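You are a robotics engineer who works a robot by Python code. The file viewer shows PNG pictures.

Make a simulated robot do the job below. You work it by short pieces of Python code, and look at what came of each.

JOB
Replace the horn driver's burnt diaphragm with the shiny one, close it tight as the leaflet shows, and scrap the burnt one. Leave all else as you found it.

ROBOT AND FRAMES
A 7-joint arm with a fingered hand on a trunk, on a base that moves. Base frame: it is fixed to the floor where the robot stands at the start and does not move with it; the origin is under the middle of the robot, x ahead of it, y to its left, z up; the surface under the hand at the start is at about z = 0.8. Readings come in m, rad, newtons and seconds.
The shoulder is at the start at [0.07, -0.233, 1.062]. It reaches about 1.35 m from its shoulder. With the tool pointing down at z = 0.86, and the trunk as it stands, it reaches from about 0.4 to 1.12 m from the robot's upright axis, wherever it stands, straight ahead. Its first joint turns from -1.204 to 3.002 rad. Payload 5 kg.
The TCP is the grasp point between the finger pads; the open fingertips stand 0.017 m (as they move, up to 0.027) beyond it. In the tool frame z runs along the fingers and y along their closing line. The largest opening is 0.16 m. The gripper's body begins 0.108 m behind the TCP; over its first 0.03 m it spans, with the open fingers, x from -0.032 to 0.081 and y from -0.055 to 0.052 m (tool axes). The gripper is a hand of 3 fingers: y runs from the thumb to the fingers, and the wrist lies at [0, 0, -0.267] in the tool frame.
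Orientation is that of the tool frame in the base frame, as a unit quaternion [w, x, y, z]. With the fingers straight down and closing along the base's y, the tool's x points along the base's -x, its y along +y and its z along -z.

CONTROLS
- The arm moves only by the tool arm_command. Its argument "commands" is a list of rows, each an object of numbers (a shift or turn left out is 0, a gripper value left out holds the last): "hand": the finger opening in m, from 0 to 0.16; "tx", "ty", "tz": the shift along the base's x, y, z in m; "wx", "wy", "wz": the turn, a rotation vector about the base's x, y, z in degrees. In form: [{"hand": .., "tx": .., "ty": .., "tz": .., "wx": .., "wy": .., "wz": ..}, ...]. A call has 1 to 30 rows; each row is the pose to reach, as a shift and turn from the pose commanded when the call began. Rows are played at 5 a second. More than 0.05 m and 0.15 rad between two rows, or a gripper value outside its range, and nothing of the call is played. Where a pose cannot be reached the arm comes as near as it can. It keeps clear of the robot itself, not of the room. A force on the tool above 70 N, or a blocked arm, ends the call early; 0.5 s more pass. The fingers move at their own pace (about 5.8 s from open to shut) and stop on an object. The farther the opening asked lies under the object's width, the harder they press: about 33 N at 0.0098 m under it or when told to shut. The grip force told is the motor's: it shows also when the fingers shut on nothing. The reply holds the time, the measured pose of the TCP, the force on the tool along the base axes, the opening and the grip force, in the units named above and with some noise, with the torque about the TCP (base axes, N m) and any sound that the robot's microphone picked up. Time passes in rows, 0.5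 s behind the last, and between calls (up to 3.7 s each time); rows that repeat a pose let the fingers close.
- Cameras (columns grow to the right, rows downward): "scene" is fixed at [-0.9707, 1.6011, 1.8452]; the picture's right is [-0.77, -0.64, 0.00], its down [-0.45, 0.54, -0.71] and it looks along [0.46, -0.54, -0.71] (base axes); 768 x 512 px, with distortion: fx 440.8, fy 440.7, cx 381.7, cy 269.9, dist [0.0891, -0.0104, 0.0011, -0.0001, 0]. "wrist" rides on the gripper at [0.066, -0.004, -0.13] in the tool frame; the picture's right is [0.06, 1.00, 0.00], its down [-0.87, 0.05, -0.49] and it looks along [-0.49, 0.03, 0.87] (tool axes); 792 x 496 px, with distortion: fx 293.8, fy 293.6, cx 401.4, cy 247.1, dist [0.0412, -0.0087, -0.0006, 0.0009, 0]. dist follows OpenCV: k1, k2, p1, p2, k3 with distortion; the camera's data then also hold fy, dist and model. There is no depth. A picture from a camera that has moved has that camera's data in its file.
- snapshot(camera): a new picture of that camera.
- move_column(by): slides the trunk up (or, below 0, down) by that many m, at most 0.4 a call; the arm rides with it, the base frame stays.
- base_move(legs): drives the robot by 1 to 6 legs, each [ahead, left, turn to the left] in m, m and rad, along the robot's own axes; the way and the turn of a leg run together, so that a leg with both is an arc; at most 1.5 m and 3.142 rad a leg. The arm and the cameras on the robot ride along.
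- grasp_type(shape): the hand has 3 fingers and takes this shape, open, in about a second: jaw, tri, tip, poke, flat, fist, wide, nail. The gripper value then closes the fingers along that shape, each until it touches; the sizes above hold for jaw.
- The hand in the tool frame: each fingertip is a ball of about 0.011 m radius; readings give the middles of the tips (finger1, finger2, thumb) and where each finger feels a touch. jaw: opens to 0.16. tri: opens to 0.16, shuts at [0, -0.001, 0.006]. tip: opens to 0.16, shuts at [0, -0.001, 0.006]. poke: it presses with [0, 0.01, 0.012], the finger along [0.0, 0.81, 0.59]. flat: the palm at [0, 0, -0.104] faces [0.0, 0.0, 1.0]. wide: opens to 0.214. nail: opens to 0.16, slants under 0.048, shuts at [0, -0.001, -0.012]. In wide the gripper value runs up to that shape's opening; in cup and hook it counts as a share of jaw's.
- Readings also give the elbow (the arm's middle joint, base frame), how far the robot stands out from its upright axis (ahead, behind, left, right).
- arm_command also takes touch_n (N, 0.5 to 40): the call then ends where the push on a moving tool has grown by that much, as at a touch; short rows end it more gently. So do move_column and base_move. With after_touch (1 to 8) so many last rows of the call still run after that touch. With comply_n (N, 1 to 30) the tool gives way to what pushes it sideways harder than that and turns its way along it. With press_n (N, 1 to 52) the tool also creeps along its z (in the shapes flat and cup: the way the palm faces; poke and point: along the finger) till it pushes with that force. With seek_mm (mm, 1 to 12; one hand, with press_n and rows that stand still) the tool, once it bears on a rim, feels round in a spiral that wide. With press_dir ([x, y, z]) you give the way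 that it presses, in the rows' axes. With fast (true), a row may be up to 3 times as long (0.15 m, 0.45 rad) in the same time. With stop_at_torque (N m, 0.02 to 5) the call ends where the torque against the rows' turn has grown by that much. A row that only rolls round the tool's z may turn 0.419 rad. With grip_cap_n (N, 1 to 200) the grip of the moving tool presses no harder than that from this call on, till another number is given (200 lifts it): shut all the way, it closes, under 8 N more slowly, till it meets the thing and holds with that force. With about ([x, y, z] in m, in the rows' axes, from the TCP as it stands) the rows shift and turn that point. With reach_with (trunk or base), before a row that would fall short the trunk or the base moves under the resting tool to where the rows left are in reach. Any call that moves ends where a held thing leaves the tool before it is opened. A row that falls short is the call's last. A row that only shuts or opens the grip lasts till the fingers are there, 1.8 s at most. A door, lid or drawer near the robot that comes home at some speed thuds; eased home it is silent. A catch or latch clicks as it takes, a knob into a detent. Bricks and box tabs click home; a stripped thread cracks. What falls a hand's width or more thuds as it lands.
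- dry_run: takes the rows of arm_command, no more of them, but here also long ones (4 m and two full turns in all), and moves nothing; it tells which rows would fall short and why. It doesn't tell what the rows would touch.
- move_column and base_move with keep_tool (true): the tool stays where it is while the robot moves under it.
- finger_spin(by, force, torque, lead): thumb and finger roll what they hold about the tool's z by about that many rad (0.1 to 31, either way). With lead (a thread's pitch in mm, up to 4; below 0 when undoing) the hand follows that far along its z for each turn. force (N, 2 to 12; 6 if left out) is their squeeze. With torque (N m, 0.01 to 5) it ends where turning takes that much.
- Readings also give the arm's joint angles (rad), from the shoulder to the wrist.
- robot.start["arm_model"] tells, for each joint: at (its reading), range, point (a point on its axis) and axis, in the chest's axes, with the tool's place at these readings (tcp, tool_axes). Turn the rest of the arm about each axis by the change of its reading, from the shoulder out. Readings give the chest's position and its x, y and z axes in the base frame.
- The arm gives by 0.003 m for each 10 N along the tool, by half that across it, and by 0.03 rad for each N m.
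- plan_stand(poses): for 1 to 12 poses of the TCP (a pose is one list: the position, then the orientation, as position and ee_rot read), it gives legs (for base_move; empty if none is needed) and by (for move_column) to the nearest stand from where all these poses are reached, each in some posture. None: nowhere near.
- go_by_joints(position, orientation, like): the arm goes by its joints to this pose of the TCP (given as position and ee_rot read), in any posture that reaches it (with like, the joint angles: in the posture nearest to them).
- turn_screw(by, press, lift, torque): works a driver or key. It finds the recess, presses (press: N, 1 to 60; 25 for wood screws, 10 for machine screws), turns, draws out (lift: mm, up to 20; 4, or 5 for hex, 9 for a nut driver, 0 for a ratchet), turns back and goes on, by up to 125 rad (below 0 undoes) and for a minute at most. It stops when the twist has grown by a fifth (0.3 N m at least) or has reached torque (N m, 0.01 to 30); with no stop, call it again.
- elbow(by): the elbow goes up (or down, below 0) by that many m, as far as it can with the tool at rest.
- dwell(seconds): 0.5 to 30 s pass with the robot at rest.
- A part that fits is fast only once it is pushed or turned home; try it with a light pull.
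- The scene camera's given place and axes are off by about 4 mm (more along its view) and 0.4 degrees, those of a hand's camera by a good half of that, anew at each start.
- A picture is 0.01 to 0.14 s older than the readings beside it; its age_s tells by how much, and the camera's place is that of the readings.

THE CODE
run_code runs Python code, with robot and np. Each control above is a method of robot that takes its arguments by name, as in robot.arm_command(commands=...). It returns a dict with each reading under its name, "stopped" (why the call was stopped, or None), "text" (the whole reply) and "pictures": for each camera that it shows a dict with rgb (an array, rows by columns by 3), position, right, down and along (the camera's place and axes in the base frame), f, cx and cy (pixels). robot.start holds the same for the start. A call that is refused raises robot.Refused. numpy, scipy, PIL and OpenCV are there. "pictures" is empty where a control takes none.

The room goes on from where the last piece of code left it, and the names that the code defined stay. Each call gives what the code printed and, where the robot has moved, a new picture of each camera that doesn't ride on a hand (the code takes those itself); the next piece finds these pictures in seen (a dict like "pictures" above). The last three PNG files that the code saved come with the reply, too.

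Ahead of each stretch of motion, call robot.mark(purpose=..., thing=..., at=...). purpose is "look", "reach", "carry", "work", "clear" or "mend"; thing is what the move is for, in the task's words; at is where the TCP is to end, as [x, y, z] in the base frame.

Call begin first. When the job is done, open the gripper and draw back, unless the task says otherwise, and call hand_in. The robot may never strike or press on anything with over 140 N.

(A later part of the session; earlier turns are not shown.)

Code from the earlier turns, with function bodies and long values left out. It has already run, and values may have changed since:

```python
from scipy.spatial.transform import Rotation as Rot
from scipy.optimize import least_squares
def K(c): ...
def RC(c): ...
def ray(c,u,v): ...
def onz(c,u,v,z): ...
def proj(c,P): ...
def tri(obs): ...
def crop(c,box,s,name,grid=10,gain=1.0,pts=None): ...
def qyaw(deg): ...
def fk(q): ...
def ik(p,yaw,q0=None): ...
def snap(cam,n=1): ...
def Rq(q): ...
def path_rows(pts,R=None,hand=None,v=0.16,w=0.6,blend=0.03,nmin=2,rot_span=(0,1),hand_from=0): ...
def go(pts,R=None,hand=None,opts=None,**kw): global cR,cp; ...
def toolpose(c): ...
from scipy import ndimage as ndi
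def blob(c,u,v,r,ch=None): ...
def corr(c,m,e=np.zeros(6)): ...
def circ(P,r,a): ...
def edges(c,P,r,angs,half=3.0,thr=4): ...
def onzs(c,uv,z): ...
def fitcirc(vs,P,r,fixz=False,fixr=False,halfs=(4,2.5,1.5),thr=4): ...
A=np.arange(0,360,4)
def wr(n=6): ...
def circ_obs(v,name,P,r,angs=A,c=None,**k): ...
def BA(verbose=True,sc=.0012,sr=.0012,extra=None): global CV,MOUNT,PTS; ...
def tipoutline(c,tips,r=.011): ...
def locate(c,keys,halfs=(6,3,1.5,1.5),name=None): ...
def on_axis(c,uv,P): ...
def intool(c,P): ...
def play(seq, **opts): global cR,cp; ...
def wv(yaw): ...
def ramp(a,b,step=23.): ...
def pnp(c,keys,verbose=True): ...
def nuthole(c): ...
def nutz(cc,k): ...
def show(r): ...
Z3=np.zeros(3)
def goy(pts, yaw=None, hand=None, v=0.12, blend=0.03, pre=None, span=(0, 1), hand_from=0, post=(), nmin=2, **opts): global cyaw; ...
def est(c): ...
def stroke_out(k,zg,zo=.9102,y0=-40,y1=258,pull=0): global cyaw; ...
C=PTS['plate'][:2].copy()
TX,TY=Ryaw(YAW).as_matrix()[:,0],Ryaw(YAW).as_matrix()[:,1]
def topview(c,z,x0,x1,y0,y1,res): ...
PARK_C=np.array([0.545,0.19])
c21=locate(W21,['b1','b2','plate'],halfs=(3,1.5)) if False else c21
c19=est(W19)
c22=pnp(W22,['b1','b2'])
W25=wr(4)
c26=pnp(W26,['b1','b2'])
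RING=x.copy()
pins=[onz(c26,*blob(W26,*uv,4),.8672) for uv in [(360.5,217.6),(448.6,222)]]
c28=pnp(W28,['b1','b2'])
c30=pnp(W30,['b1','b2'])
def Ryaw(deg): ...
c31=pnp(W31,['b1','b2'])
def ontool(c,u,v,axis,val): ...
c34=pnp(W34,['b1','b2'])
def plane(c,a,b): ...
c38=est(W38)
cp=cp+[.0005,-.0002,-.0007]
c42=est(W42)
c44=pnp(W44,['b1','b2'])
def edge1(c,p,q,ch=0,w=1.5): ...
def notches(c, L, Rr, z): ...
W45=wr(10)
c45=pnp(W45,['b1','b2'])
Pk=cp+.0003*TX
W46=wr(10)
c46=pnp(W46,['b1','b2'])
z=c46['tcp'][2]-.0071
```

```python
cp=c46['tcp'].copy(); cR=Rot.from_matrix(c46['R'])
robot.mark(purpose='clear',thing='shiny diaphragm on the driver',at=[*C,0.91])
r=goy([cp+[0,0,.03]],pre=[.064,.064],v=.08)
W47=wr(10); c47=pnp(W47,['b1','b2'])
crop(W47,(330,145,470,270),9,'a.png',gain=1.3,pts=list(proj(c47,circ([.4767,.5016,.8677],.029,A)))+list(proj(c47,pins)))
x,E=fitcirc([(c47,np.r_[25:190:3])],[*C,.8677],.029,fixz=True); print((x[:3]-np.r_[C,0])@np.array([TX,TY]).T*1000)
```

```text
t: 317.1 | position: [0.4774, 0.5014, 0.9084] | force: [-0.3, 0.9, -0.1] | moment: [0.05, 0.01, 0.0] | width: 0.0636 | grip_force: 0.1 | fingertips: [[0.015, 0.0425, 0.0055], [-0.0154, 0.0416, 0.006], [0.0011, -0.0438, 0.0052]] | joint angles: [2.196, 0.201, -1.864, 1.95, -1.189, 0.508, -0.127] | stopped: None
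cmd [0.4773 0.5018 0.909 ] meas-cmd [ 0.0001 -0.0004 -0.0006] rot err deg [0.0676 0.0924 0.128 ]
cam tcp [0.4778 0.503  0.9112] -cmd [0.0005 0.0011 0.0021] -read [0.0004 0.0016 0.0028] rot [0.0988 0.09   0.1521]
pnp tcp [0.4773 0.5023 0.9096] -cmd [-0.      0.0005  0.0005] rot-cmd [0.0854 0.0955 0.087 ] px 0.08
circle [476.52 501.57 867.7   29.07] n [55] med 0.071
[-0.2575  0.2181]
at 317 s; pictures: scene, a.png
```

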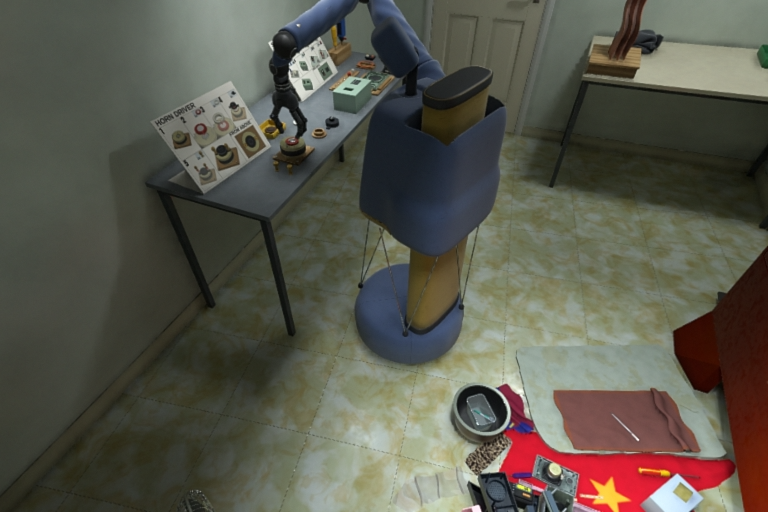

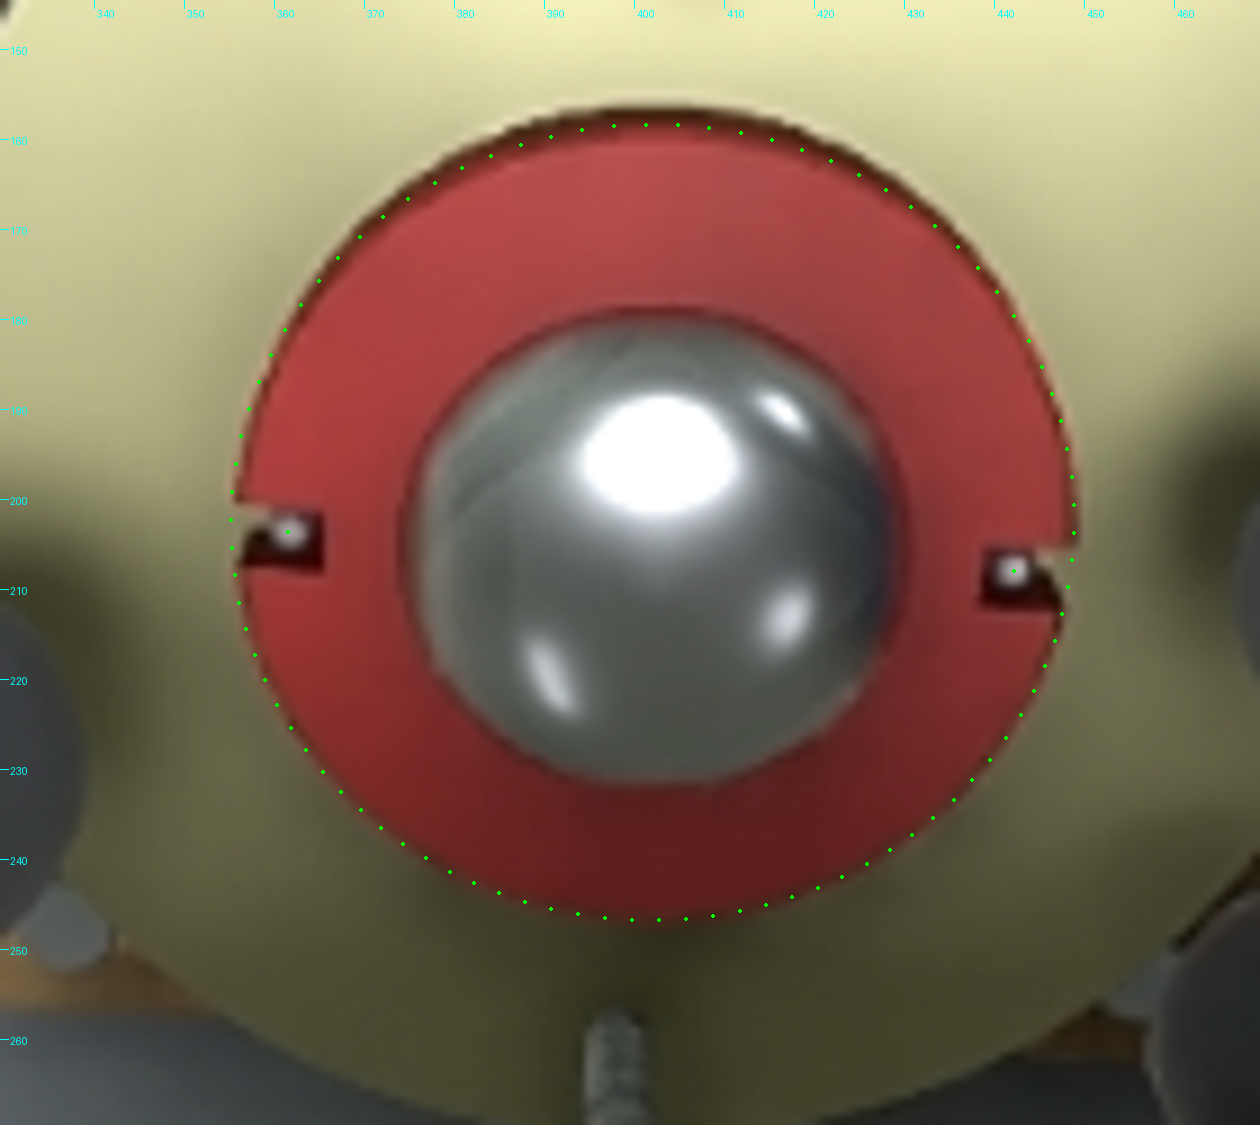

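```python
x,E=fitcirc([(est(W25),A),(c38,A),(c42,A)],RING[:3],.029,halfs=(4,2,1.5)); G=x[:2].copy()
robot.mark(purpose='reach',thing='white ring',at=[*G,0.803])
r=robot.grasp_type(shape='nail'); show(r)
P=G-.001*TY[:2]
r=goy([[.53,.445,.922],[*P,.89],[*P,.832]],hand=.064,v=.15)
W48=wr(); c48=est(W48)
x,E=fitcirc([(c48,A)],[*G,.8103],.029,fixz=True,halfs=(4,2,1.2)); print(intool(c48,x))
crop(W48,(290,130,510,300),6,'a.png',gain=1.1,pts=E[0])
```

```text
circle [673.93 287.4  809.38  29.1 ] n [90, 90, 47] med 0.132
t: 318.0 | position: [0.4774, 0.5013, 0.9079] | force: [-0.6, 0.5, 0.1] | moment: [0.0, -0.03, -0.01] | width: 0.1585 | grip_force: 0.0 | fingertips: [[0.0148, 0.0893, 0.0073], [-0.0142, 0.0892, 0.0075], [0.0002, -0.0891, 0.0055]] | joint angles: [2.196, 0.201, -1.866, 1.95, -1.189, 0.508, -0.127] | stopped: None
t: 322.1 | position: [0.6739, 0.2876, 0.8312] | force: [0.7, 0.2, 0.3] | moment: [0.01, 0.0, 0.0] | width: 0.0636 | grip_force: 0.1 | fingertips: [[0.0146, 0.0423, 0.0004], [-0.0151, 0.0415, 0.0], [-0.0009, -0.0442, -0.0005]] | joint angles: [2.114, 0.405, -2.15, 1.682, -1.168, 0.445, -0.66] | stopped: None
cmd [0.6749 0.2877 0.832 ] meas-cmd [-0.001  -0.0001 -0.0008] rot err deg [ 0.2096 -0.2954  0.128 ]
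cam tcp [0.6755 0.2879 0.8323] -cmd [0.0006 0.0001 0.0003] -read [0.0016 0.0003 0.0011] rot [ 0.042  -0.4258  0.1063]
circle [674.2  287.62 810.3   28.78] n [90] med 0.052
[-0.      0.0006  0.0214]
at 322 s; pictures: scene, a.png
```

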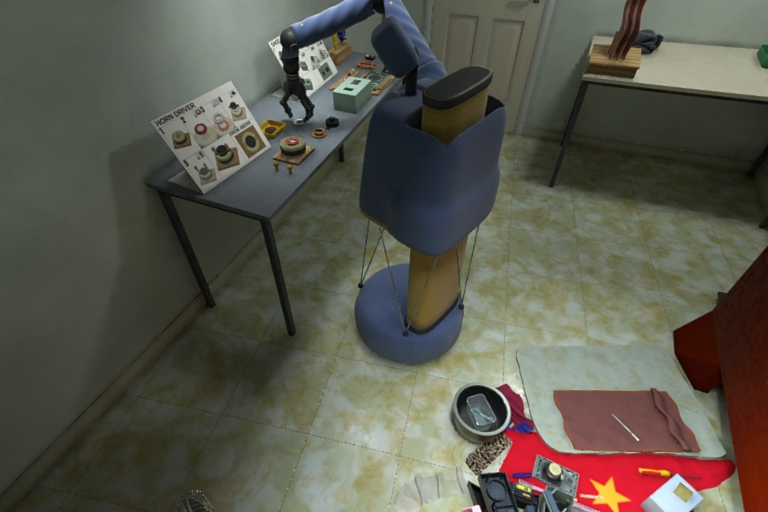

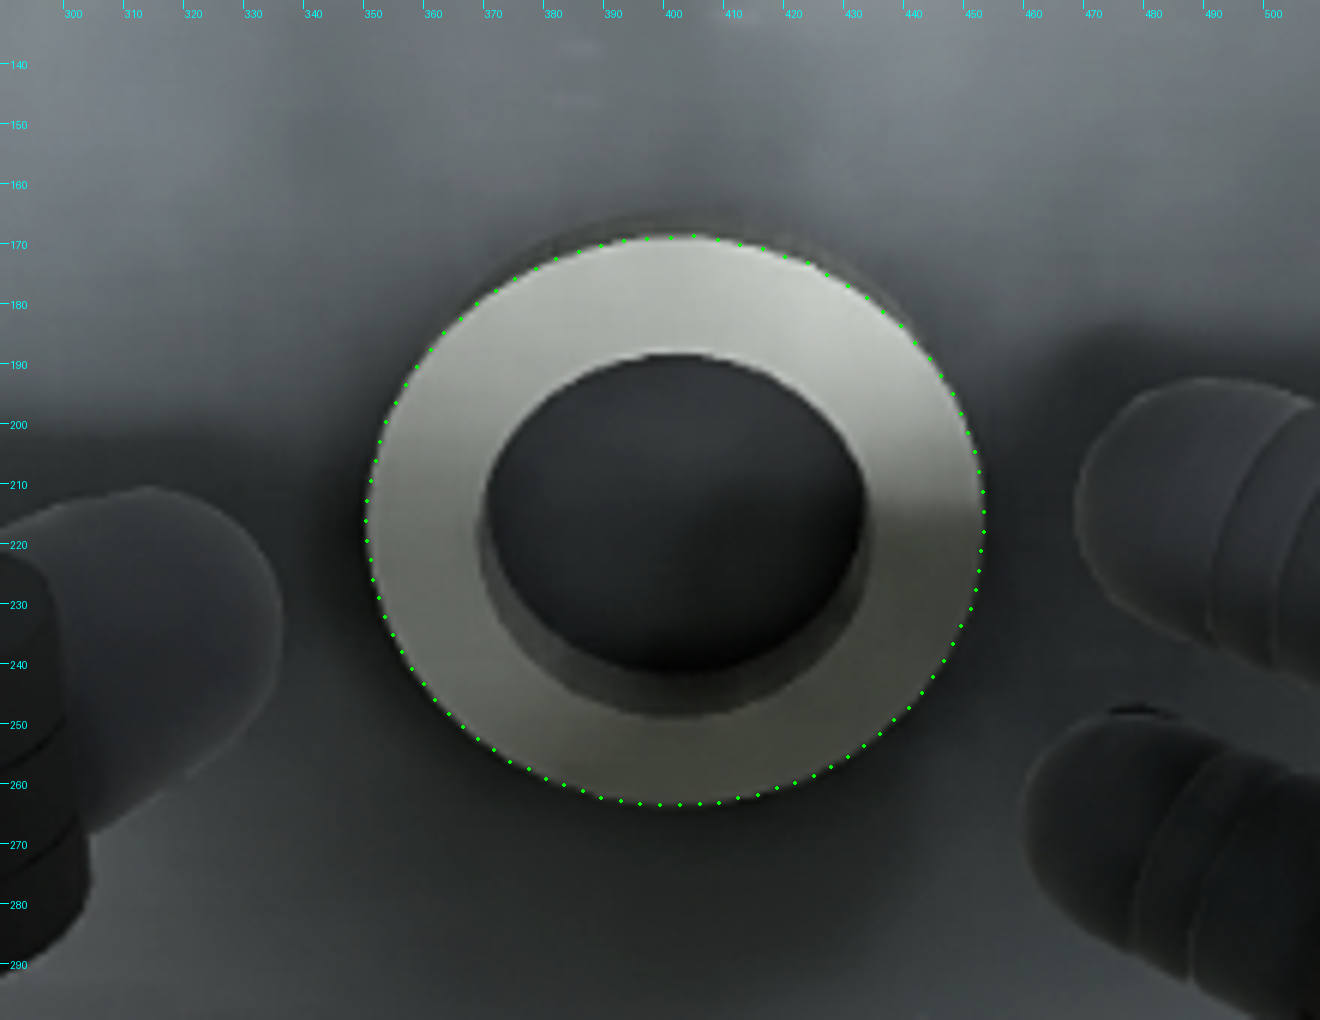

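```python
cR=Rot.from_rotvec(np.radians([.1,-.3,.1]))*cR
P=np.r_[cp[:2],.8097]
r=goy([P],hand=.057,v=.04,touch_n=4,grip_cap_n=6)
if r['stopped']: cp[2]=r['position'][2]; P=cp.copy()
r=play([(np.r_[P[:2],.8065],Z3,.051),(np.r_[P[:2],.8032],Z3,.051)])
r=play([(cp.copy(),Z3,None)]*3+[(cp.copy(),Z3,.040)]*4,press_n=10,grip_cap_n=7)
W49=wr(); c49=est(W49)
crop(W49,(240,140,570,330),5,'a.png',gain=1.3)
print([c49['tcp']+c49['R']@t for t in r['fingertips']])
```

```text
t: 323.6 | position: [0.675, 0.2885, 0.8082] | force: [0.5, -0.3, 0.6] | moment: [-0.01, 0.02, 0.01] | width: 0.0568 | grip_force: 0.0 | fingertips: [[0.0152, 0.039, -0.0052], [-0.0155, 0.0389, -0.0048], [-0.0001, -0.0399, -0.0064]] | joint angles: [2.091, 0.396, -2.168, 1.681, -1.147, 0.429, -0.653] | stopped: None
cmd [0.6749 0.2877 0.8097] meas-cmd [ 0.0001  0.0008 -0.0015] rot err deg [-0.0924  0.0676  0.128 ]
t: 324.5 | position: [0.6747, 0.2868, 0.8046] | force: [1.6, 0.6, 5.4] | moment: [0.08, -0.12, 0.0] | width: 0.0535 | grip_force: 5.8 | fingertips: [[0.0145, 0.0362, -0.0078], [-0.0148, 0.0361, -0.0071], [-0.0002, -0.0379, -0.0089]] | touch: [[0.0107, 0.0279, -0.0051], [-0.0135, 0.0283, -0.0018], [0.0003, -0.0321, 0.0017]] | joint angles: [2.086, 0.4, -2.168, 1.682, -1.141, 0.419, -0.651] | stopped: None
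cmd [0.6749 0.2877 0.8032] meas-cmd [-0.0002 -0.0009  0.0014] rot err deg [ 0.1173 -0.2279  0.0604]
t: 326.0 | position: [0.676, 0.2877, 0.8032] | force: [1.4, -0.8, 8.6] | mean force: [0.97, -0.25, 7.3] | moment: [0.06, -0.04, 0.02] | width: 0.0508 | grip_force: 6.5 | fingertips: [[0.0146, 0.0349, -0.0092], [-0.0146, 0.0349, -0.0088], [0.0, -0.0383, -0.01]] | touch: [[0.0106, 0.0284, -0.0056], [-0.0133, 0.0279, -0.003], [-0.0006, -0.0301, -0.0027]] | joint angles: [2.082, 0.4, -2.168, 1.682, -1.14, 0.417, -0.651] | stopped: None
cmd [0.6749 0.2877 0.8032] meas-cmd [ 0.0011 -0.      0.    ] rot err deg [ 0.0925 -0.0677  0.0604]
cam tcp [0.6757 0.2889 0.8035] -cmd [0.0008 0.0012 0.0003] -read [-0.0003  0.0012  0.0003] rot [ 0.0598 -0.1745  0.2392]
[array([0.647 , 0.2638, 0.8125]), array([0.6381, 0.2916, 0.8121]), array([0.7123, 0.3   , 0.8134])]
at 326 s; pictures: scene, a.png
```

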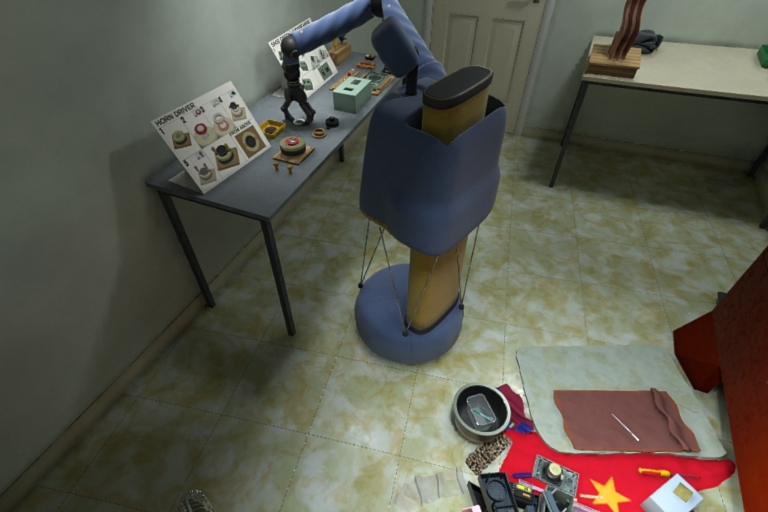

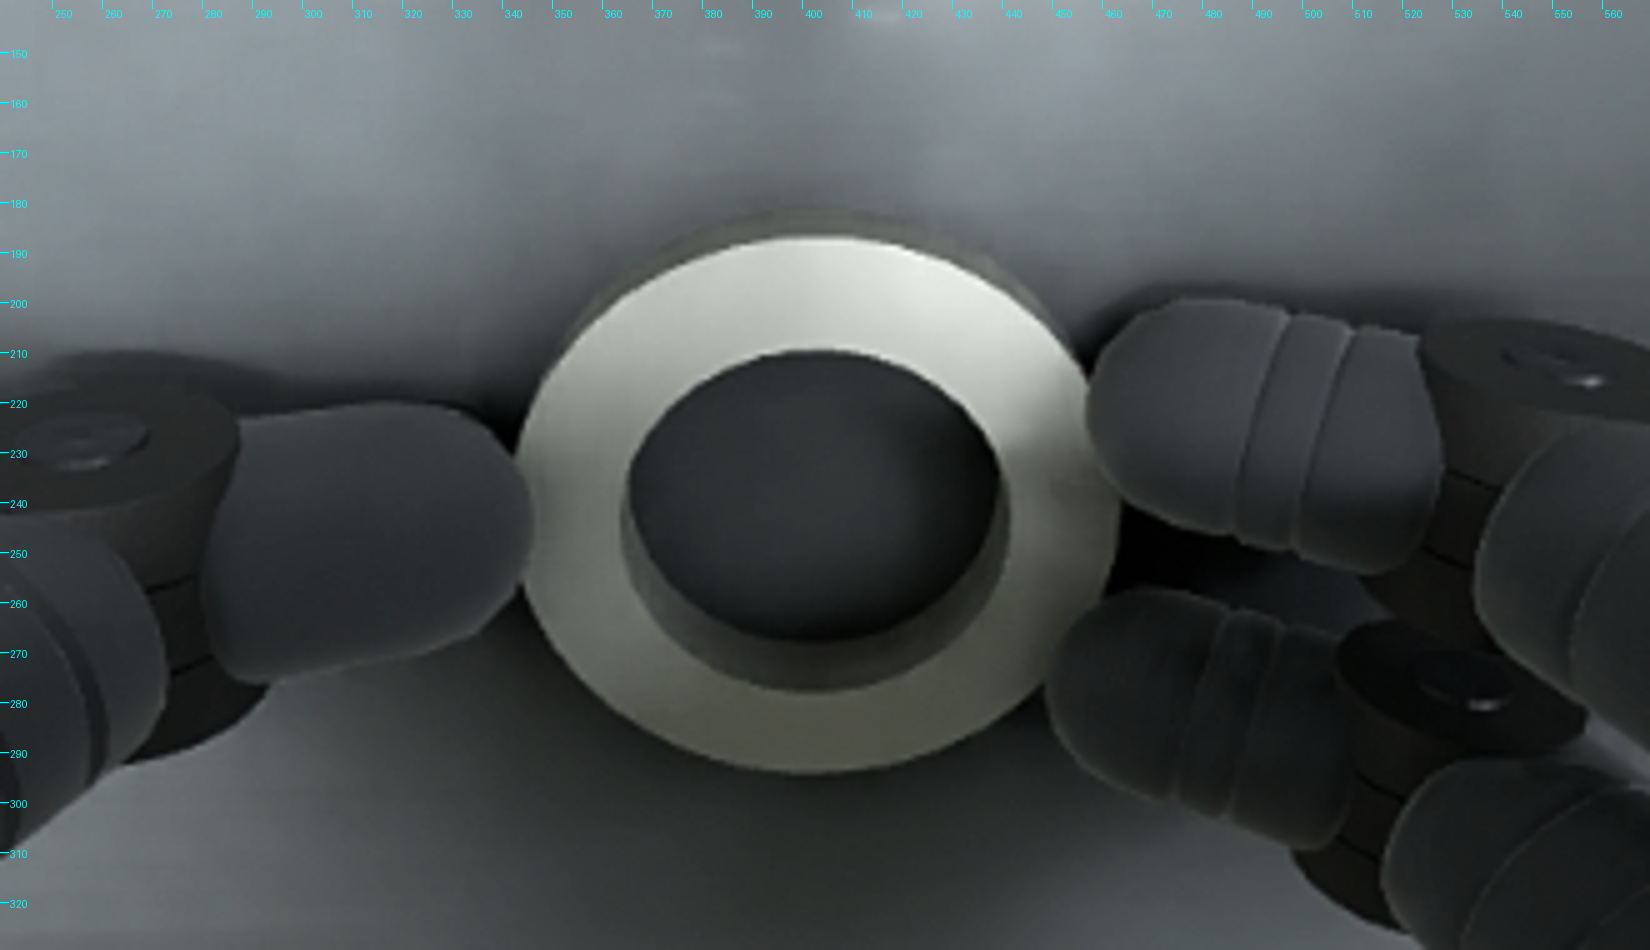

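```python
cp[2]=.8034-.0022
robot.mark(purpose='carry',thing='white ring onto the shiny diaphragm',at=[*C,0.87])
r=goy([cp+[0,0,.016]],v=.03)
W50=wr(); c50=est(W50)
x,E=fitcirc([(c50,A)],c50['tcp']+[0,0,.007],.0187,fixr=True,halfs=(4,2,1.2)); print(intool(c50,x))
crop(W50,(240,140,570,330),5,'a.png',gain=1.3)
```

```text
t: 327.4 | position: [0.6743, 0.2883, 0.8137] | force: [-0.4, 0.0, -0.2] | moment: [-0.03, 0.0, 0.03] | width: 0.0503 | grip_force: 7.1 | fingertips: [[0.0154, 0.0351, -0.0095], [-0.0146, 0.0349, -0.0088], [-0.0001, -0.0374, -0.011]] | touch: [[0.011, 0.0281, -0.0072], [-0.012, 0.028, -0.0059], [-0.0005, -0.0284, -0.008]] | joint angles: [2.094, 0.398, -2.161, 1.681, -1.155, 0.433, -0.654] | stopped: None
cmd [0.6749 0.2877 0.8172] meas-cmd [-0.0006  0.0006 -0.0035] rot err deg [-0.2525  0.0429  0.128 ]
cam tcp [0.6754 0.2885 0.8153] -cmd [ 0.0005  0.0007 -0.0019] -read [0.0011 0.0002 0.0016] rot [-0.1399 -0.0218  0.059 ]
circle [673.36 289.22 820.23  18.7 ] n [87] med 0.112
[-0.0012  0.0012 -0.0058]
at 327 s; pictures: scene, a.png
```

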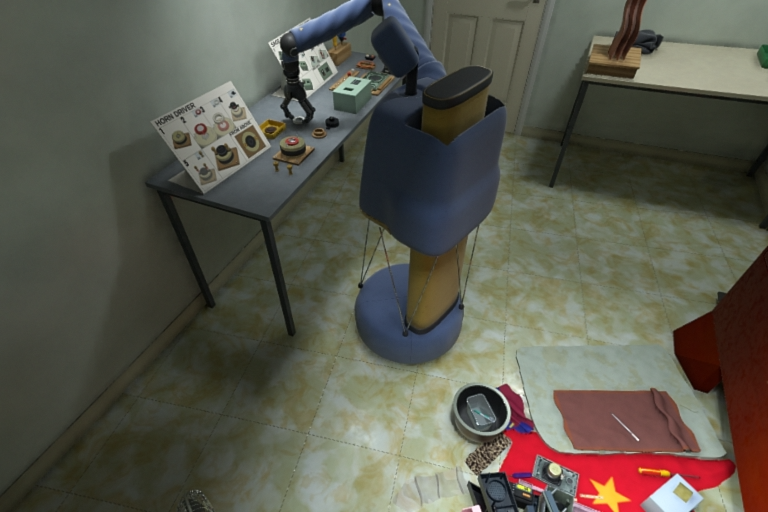

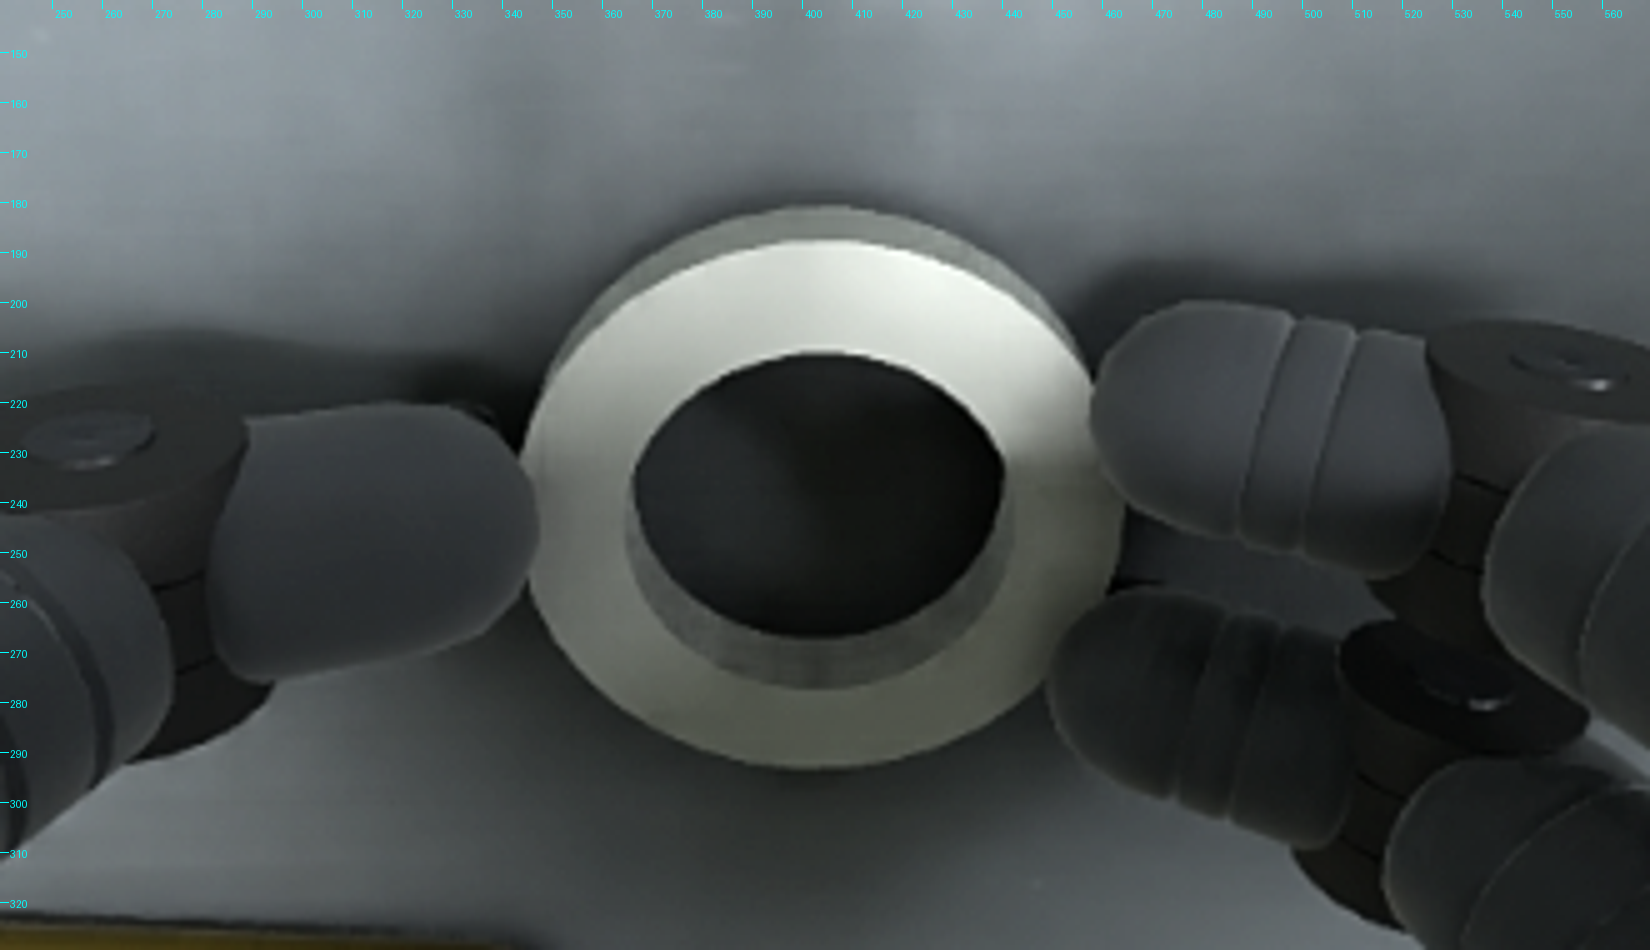

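```python
cp[2]=.815
P=C-.0012*TY[:2]+.0005*TX[:2]
r=goy([[*cp[:2],.9],[*P,.902],[*P,.882]],v=.12,blend=.04)
W51=wr(); c51=pnp(W51,['b1','b2'])
def fit3d(c,circles,P0,halfs=(4,2,1.2)):
    # free pose of coaxial circles: list of (dz, r, angles)
    x=np.r_[np.array(P0)*1000,0,0]
    for h in halfs:
        def cam(x):
            R=Rot.from_rotvec(np.radians([x[3],x[4],0])).as_matrix(); d=dict(c); d['position']=R.T@(c['position']-x[:3]/1000); d['right'],d['down'],d['along']=RC(c)@R; return d
        d=cam(x); E=[edges(d,[0,0,dz],r_,np.array(a,float),h,2) for dz,r_,a in circles]
        def f(x):
            d=cam(x); return np.concatenate([(np.linalg.norm(onzs(d,e,dz)[:,:2],axis=1)-r_)*1000 for (dz,r_,a),e in zip(circles,E) if len(e)])
        s=least_squares(f,x,loss='cauchy',f_scale=.15); x=s.x
    print('pose',x.round(2),'off TX,TY',((x[:3]/1000-np.r_[C,0])@np.array([TX,TY]).T*1000).round(2),'med',np.median(abs(s.fun)).round(3)); return x
RC_=[(0,.0187,A),(0,.02905,np.r_[45:160:3,240:355:3])]
print('as found'); fit3d(c21,RC_,[*C,.877]); fit3d(c22,RC_,[*(C+.001*TY[:2]),.877])
print('now'); x=fit3d(c51,RC_,c51['tcp']+[0,0,.007]+.0012*TY)
crop(W51,(240,140,570,330),5,'a.png',gain=1.3)
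```

```text
t: 332.9 | position: [0.4785, 0.5, 0.8802] | force: [0.2, 0.8, -0.3] | moment: [0.01, 0.03, 0.03] | width: 0.0506 | grip_force: 7.1 | fingertips: [[0.0154, 0.0351, -0.0095], [-0.0153, 0.036, -0.0101], [-0.0001, -0.0374, -0.011]] | touch: [[0.0115, 0.0284, -0.0073], [-0.012, 0.0284, -0.0065], [-0.0002, -0.0277, -0.0081]] | joint angles: [2.157, 0.199, -1.876, 1.962, -1.182, 0.461, -0.12] | stopped: None
cmd [0.4781 0.5013 0.882 ] meas-cmd [ 0.0004 -0.0013 -0.0018] rot err deg [-0.2525  0.0429  0.128 ]
cam tcp [0.4796 0.5008 0.8816] -cmd [ 0.0015 -0.0005 -0.0004] -read [0.0011 0.0008 0.0014] rot [-0.1299  0.0177  0.1132]
pnp tcp [0.4784 0.5008 0.8814] -cmd [ 0.0003 -0.0005 -0.0006] rot-cmd [-0.1927  0.0359  0.059 ] px 0.08
as found
pose [476.68 501.64 877.     0.22   0.04] off TX,TY [-0.28  0.05] med 0.052
pose [475.7  501.08 877.44  -0.51  -0.57] off TX,TY [-0.04  1.15] med 0.046
now
pose [476.86 500.88 888.82   1.23  -1.05] off TX,TY [0.5  0.11] med 0.046
at 333 s; pictures: scene, a.png
```

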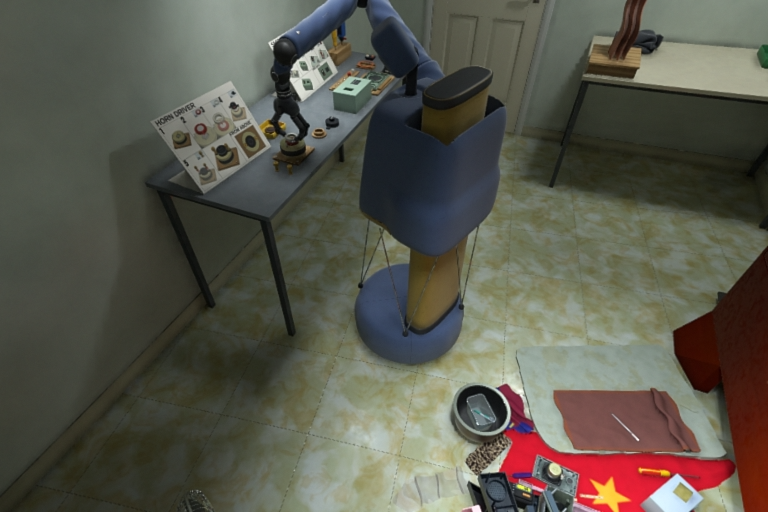

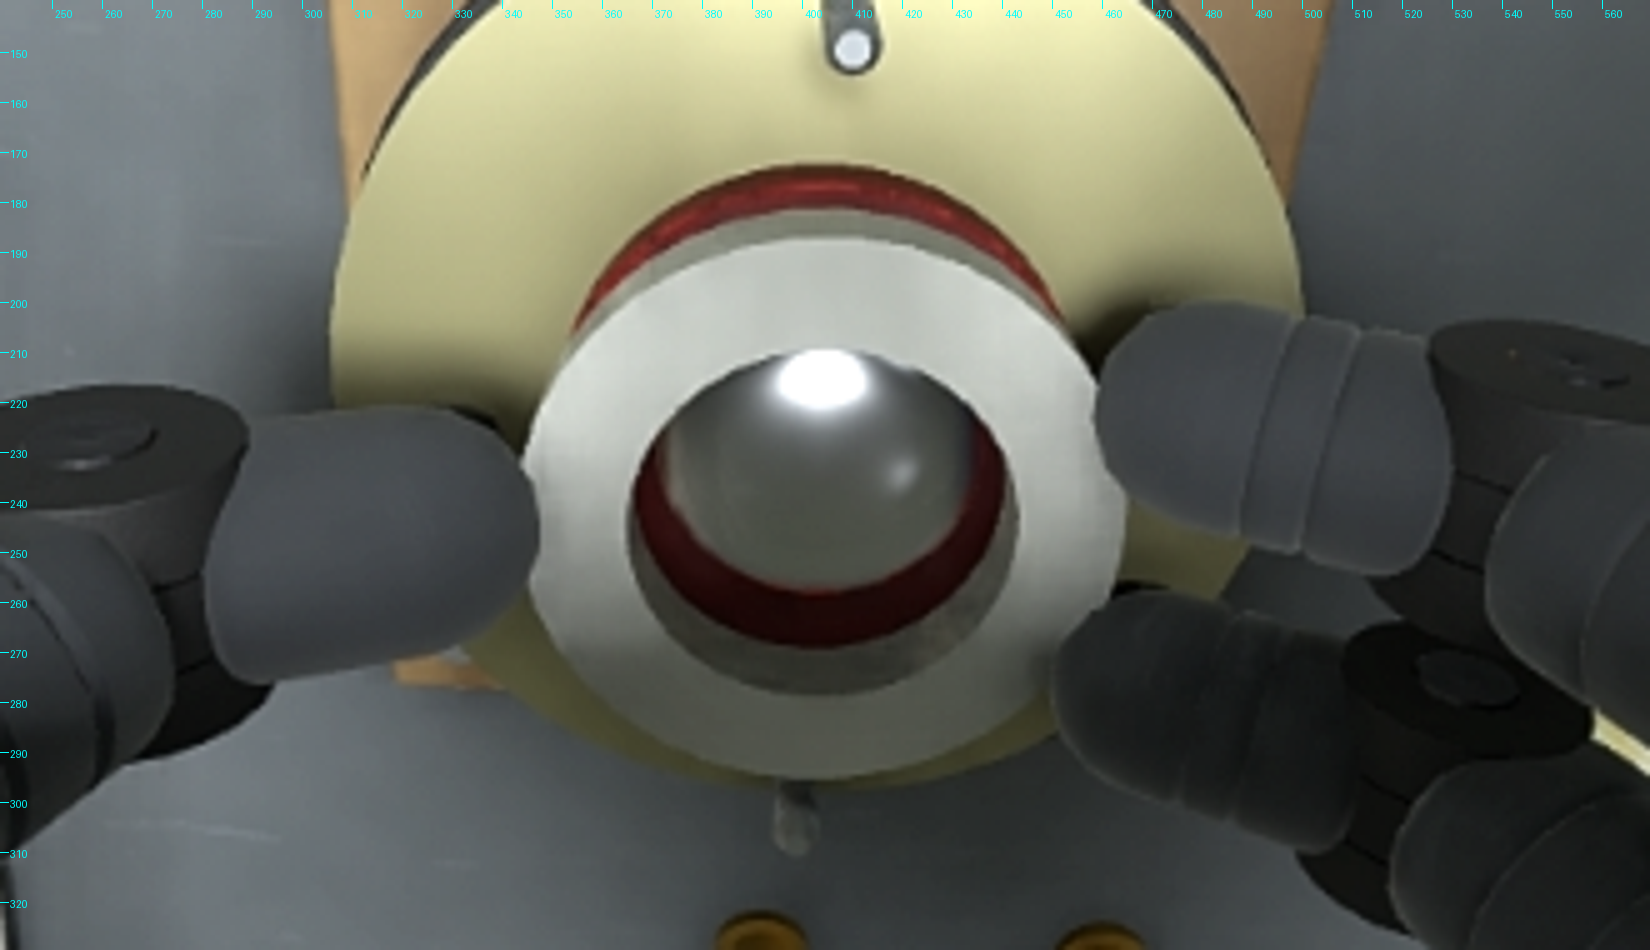

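```python
Pk=cp-.0006*TX
r=play([(Pk-[0,0,d*.001],Z3,None) for d in (1.5,4,6.5,8.5,10,11,11.8,12.5,13.2,13.9)],touch_n=2.5)
W52=wr(); c52=pnp(W52,['b1','b2'])
x=fit3d(c52,RC_,c52['tcp']+[0,0,.0074]+.0014*TY)
crop(W52,(240,140,570,330),5,'a.png',gain=1.3)
```

```text
t: 335.5 | position: [0.4774, 0.5005, 0.869] | force: [-0.5, 0.0, 0.9] | moment: [0.0, 0.01, 0.0] | width: 0.0502 | grip_force: 7.1 | fingertips: [[0.0154, 0.0351, -0.0095], [-0.0152, 0.0347, -0.0105], [-0.0001, -0.0374, -0.011]] | touch: [[0.0111, 0.0278, -0.0085], [-0.0121, 0.028, -0.0078], [0.0003, -0.028, -0.0082]] | joint angles: [2.142, 0.194, -1.883, 1.962, -1.178, 0.443, -0.117] | stopped in row 10: the force on the tool changed by as much as was asked; the commanded pose now lies on the row's line, as far along as the tool got | stopped: stopped in row 10: the force on the tool changed by as much as was asked; the commanded pose now lies on the row's line, as far along as the tool got
cmd [0.4779 0.5018 0.8681] meas-cmd [-0.0005 -0.0013  0.0009] rot err deg [-0.1849  0.1353  0.128 ]
cam tcp [0.4795 0.5022 0.8696] -cmd [0.0016 0.0004 0.0015] -read [0.0021 0.0017 0.0006] rot [-0.2138  0.1219  0.011 ]
pnp tcp [0.4787 0.5017 0.8694] -cmd [ 0.0008 -0.0002  0.0013] rot-cmd [-0.1983  0.1278  0.0262] px 0.06
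pose [477.33 501.93 877.03   0.17  -0.21] off TX,TY [-0.36 -0.66] med 0.045
at 335 s; pictures: scene, a.png
```

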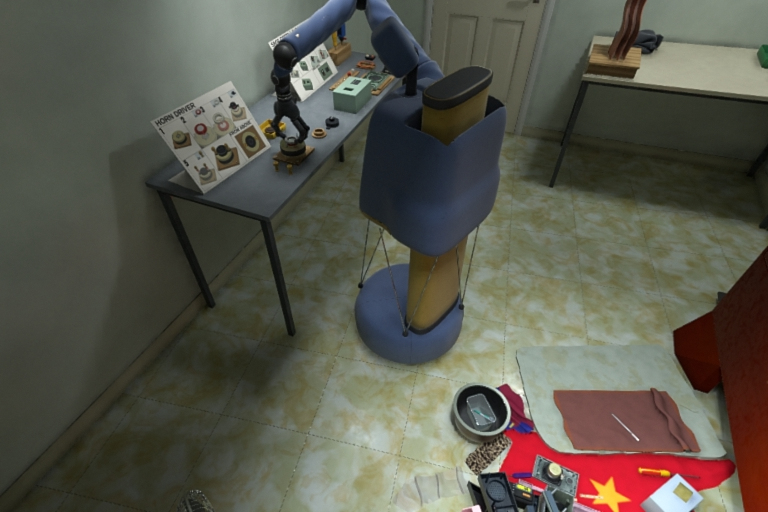

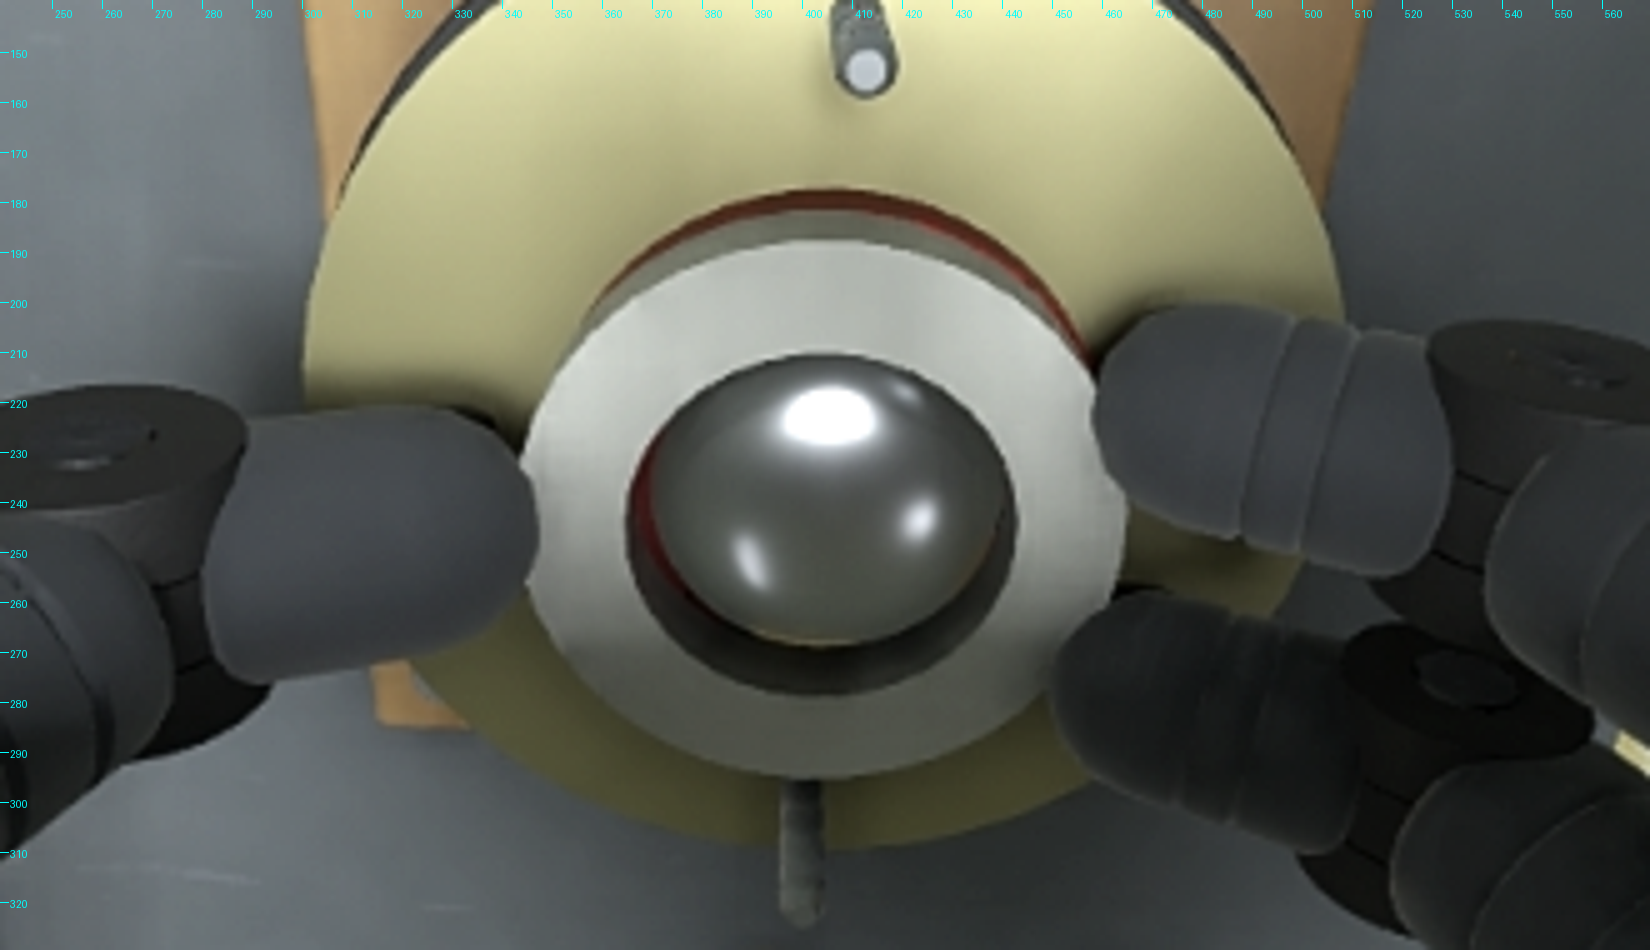

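```python
cp=c52['tcp'].copy(); cR=Rot.from_matrix(c52['R'])
robot.mark(purpose='clear',thing='white ring on the diaphragm',at=[*C,0.91])
P=cp+.0007*TY
r=play([(P,Z3,None),(P+[0,0,.001],Z3,.058),(P+[0,0,.003],Z3,.058),(P+[0,0,.007],Z3,.062),(P+[0,0,.016],Z3,.068),(P+[0,0,.029],Z3,.074),(P+[0,0,.038],Z3,.078),(P+[0,0,.041],Z3,.08)])
W53=wr(); c53=pnp(W53,['b1','b2'])
x=fit3d(c53,RC_,[*C,.877])
crop(W53,(310,120,490,290),6,'a.png',gain=1.2)
```

```text
t: 337.5 | position: [0.4758, 0.501, 0.91] | force: [-0.2, -1.3, -0.1] | moment: [0.01, -0.01, 0.01] | width: 0.079 | grip_force: 0.0 | fingertips: [[0.0156, 0.0498, 0.006], [-0.0155, 0.0503, 0.006], [0.001, -0.0517, 0.0051]] | joint angles: [2.185, 0.204, -1.848, 1.95, -1.21, 0.503, -0.133] | stopped: None
cmd [0.4781 0.5015 0.9104] meas-cmd [-0.0023 -0.0005 -0.0004] rot err deg [ 0.106  -0.0599  0.1018]
cam tcp [0.4783 0.5021 0.9105] -cmd [0.0003 0.0006 0.0001] -read [0.0025 0.0011 0.0005] rot [ 0.0726 -0.0984  0.0946]
pnp tcp [0.4771 0.5017 0.9104] -cmd [-0.0009  0.0003  0.    ] rot-cmd [ 0.09   -0.0794  0.0543] px 0.07
pose [476.06 502.08 876.74   0.05   0.  ] off TX,TY [-0.88  0.51] med 0.056
at 337 s; pictures: scene, a.png
```

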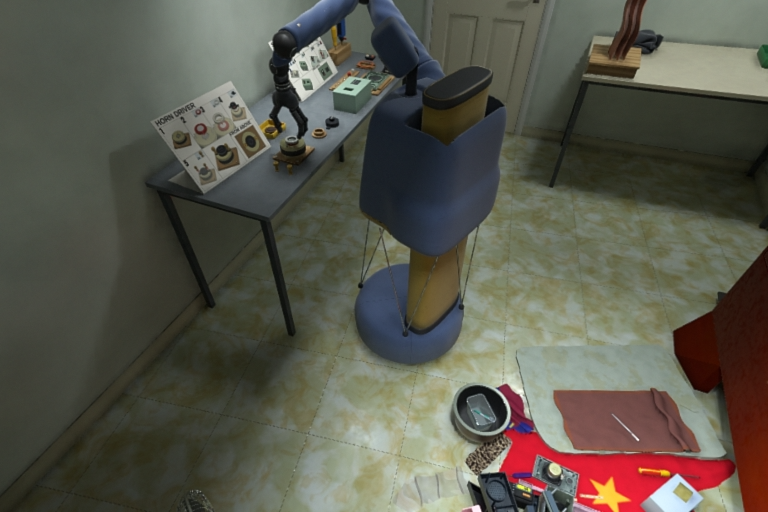

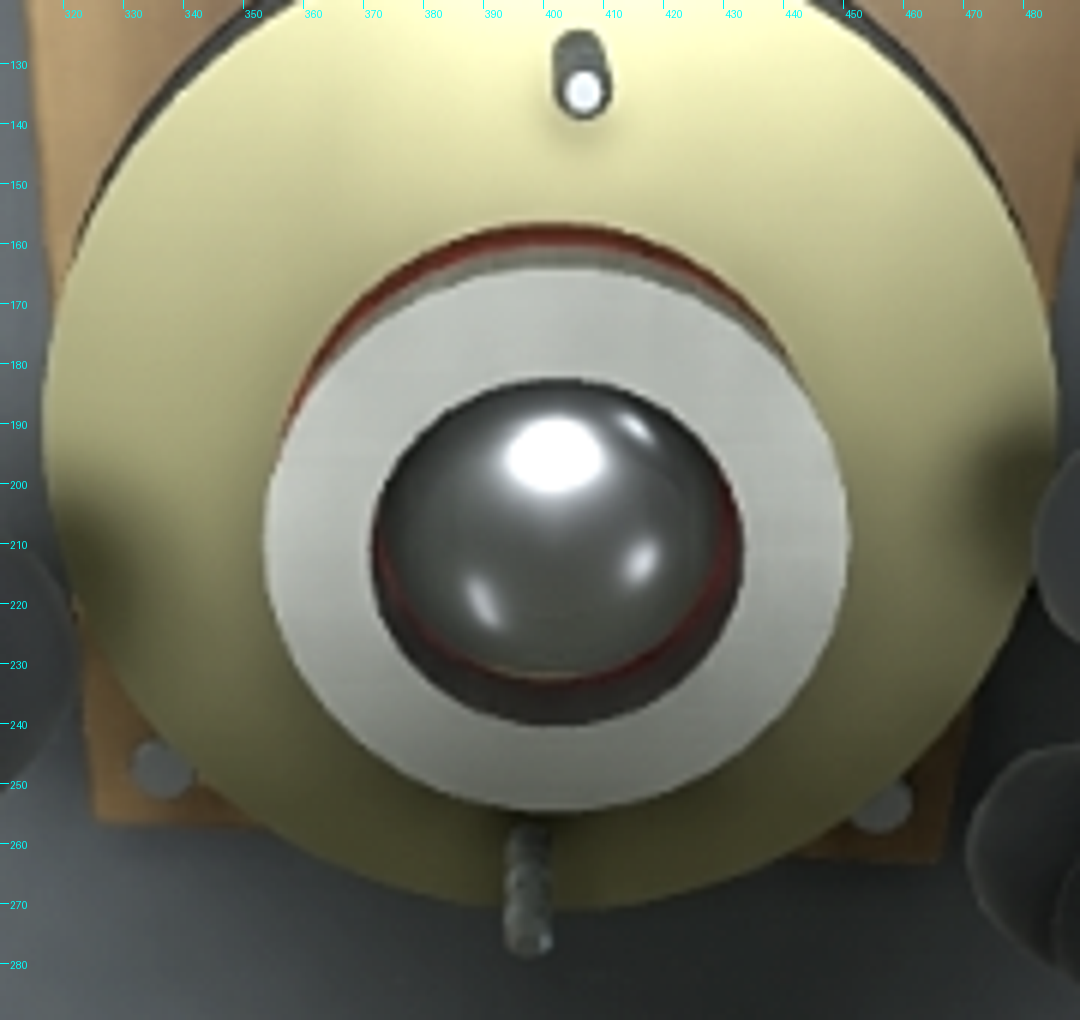

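```python
robot.mark(purpose='reach',thing='black back cap',at=[*PARK_C,0.821])
r=robot.grasp_type(shape='tip'); show(r)
cp=cp+[-.0012,.0003,0]
r=goy([[.49,.44,.918],[*PARK_C,.90],[*PARK_C,.85]],hand=.08,v=.17)
W54=wr(); c54=est(W54)
x,E=fitcirc([(c54,np.r_[20:195:3])],[*PARK_C,.822],.0333,fixz=True,halfs=(5,2,1.2),thr=2); print(intool(c54,x))
x,E=fitcirc([(c19,np.r_[45:160:3])],[*PARK_C,.822],.0333,fixz=True,fixr=True,halfs=(5,2,1.2),thr=2); print(intool(c19,x))
crop(W54,(290,100,510,310),5,'a.png',gain=1.3)
```

```text
t: 338.4 | position: [0.4758, 0.501, 0.9099] | force: [0.8, 0.0, 0.2] | moment: [-0.01, 0.0, 0.0] | width: 0.1601 | grip_force: 0.0 | fingertips: [[0.0155, 0.0891, 0.0067], [-0.015, 0.0887, 0.0071], [0.0002, -0.0912, 0.007]] | joint angles: [2.185, 0.204, -1.848, 1.95, -1.21, 0.503, -0.133] | stopped: None
t: 342.2 | position: [0.5457, 0.1894, 0.8492] | force: [-0.1, 0.7, 0.4] | moment: [0.0, 0.03, -0.01] | width: 0.0797 | grip_force: 0.0 | fingertips: [[0.0153, 0.0502, 0.006], [-0.0145, 0.0517, 0.0054], [0.0004, -0.0516, 0.0048]] | joint angles: [2.201, 0.674, -2.108, 2.032, -1.251, 0.374, -0.599] | stopped: None
cmd [0.545 0.19  0.85 ] meas-cmd [ 0.0007 -0.0006 -0.0008] rot err deg [0.1602 0.0248 0.0604]
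cam tcp [0.5463 0.1901 0.8507] -cmd [0.0013 0.0001 0.0007] -read [0.0006 0.0007 0.0015] rot [ 0.123  -0.0143  0.1166]
circle [543.67 190.42 822.    33.25] n [59] med 0.052
[-0.0013  0.0021  0.028 ]
circle [544.23 190.11 822.    33.3 ] n [38] med 0.059
[-0.0005  0.0012 -0.0013]
at 342 s; pictures: scene, a.png
```

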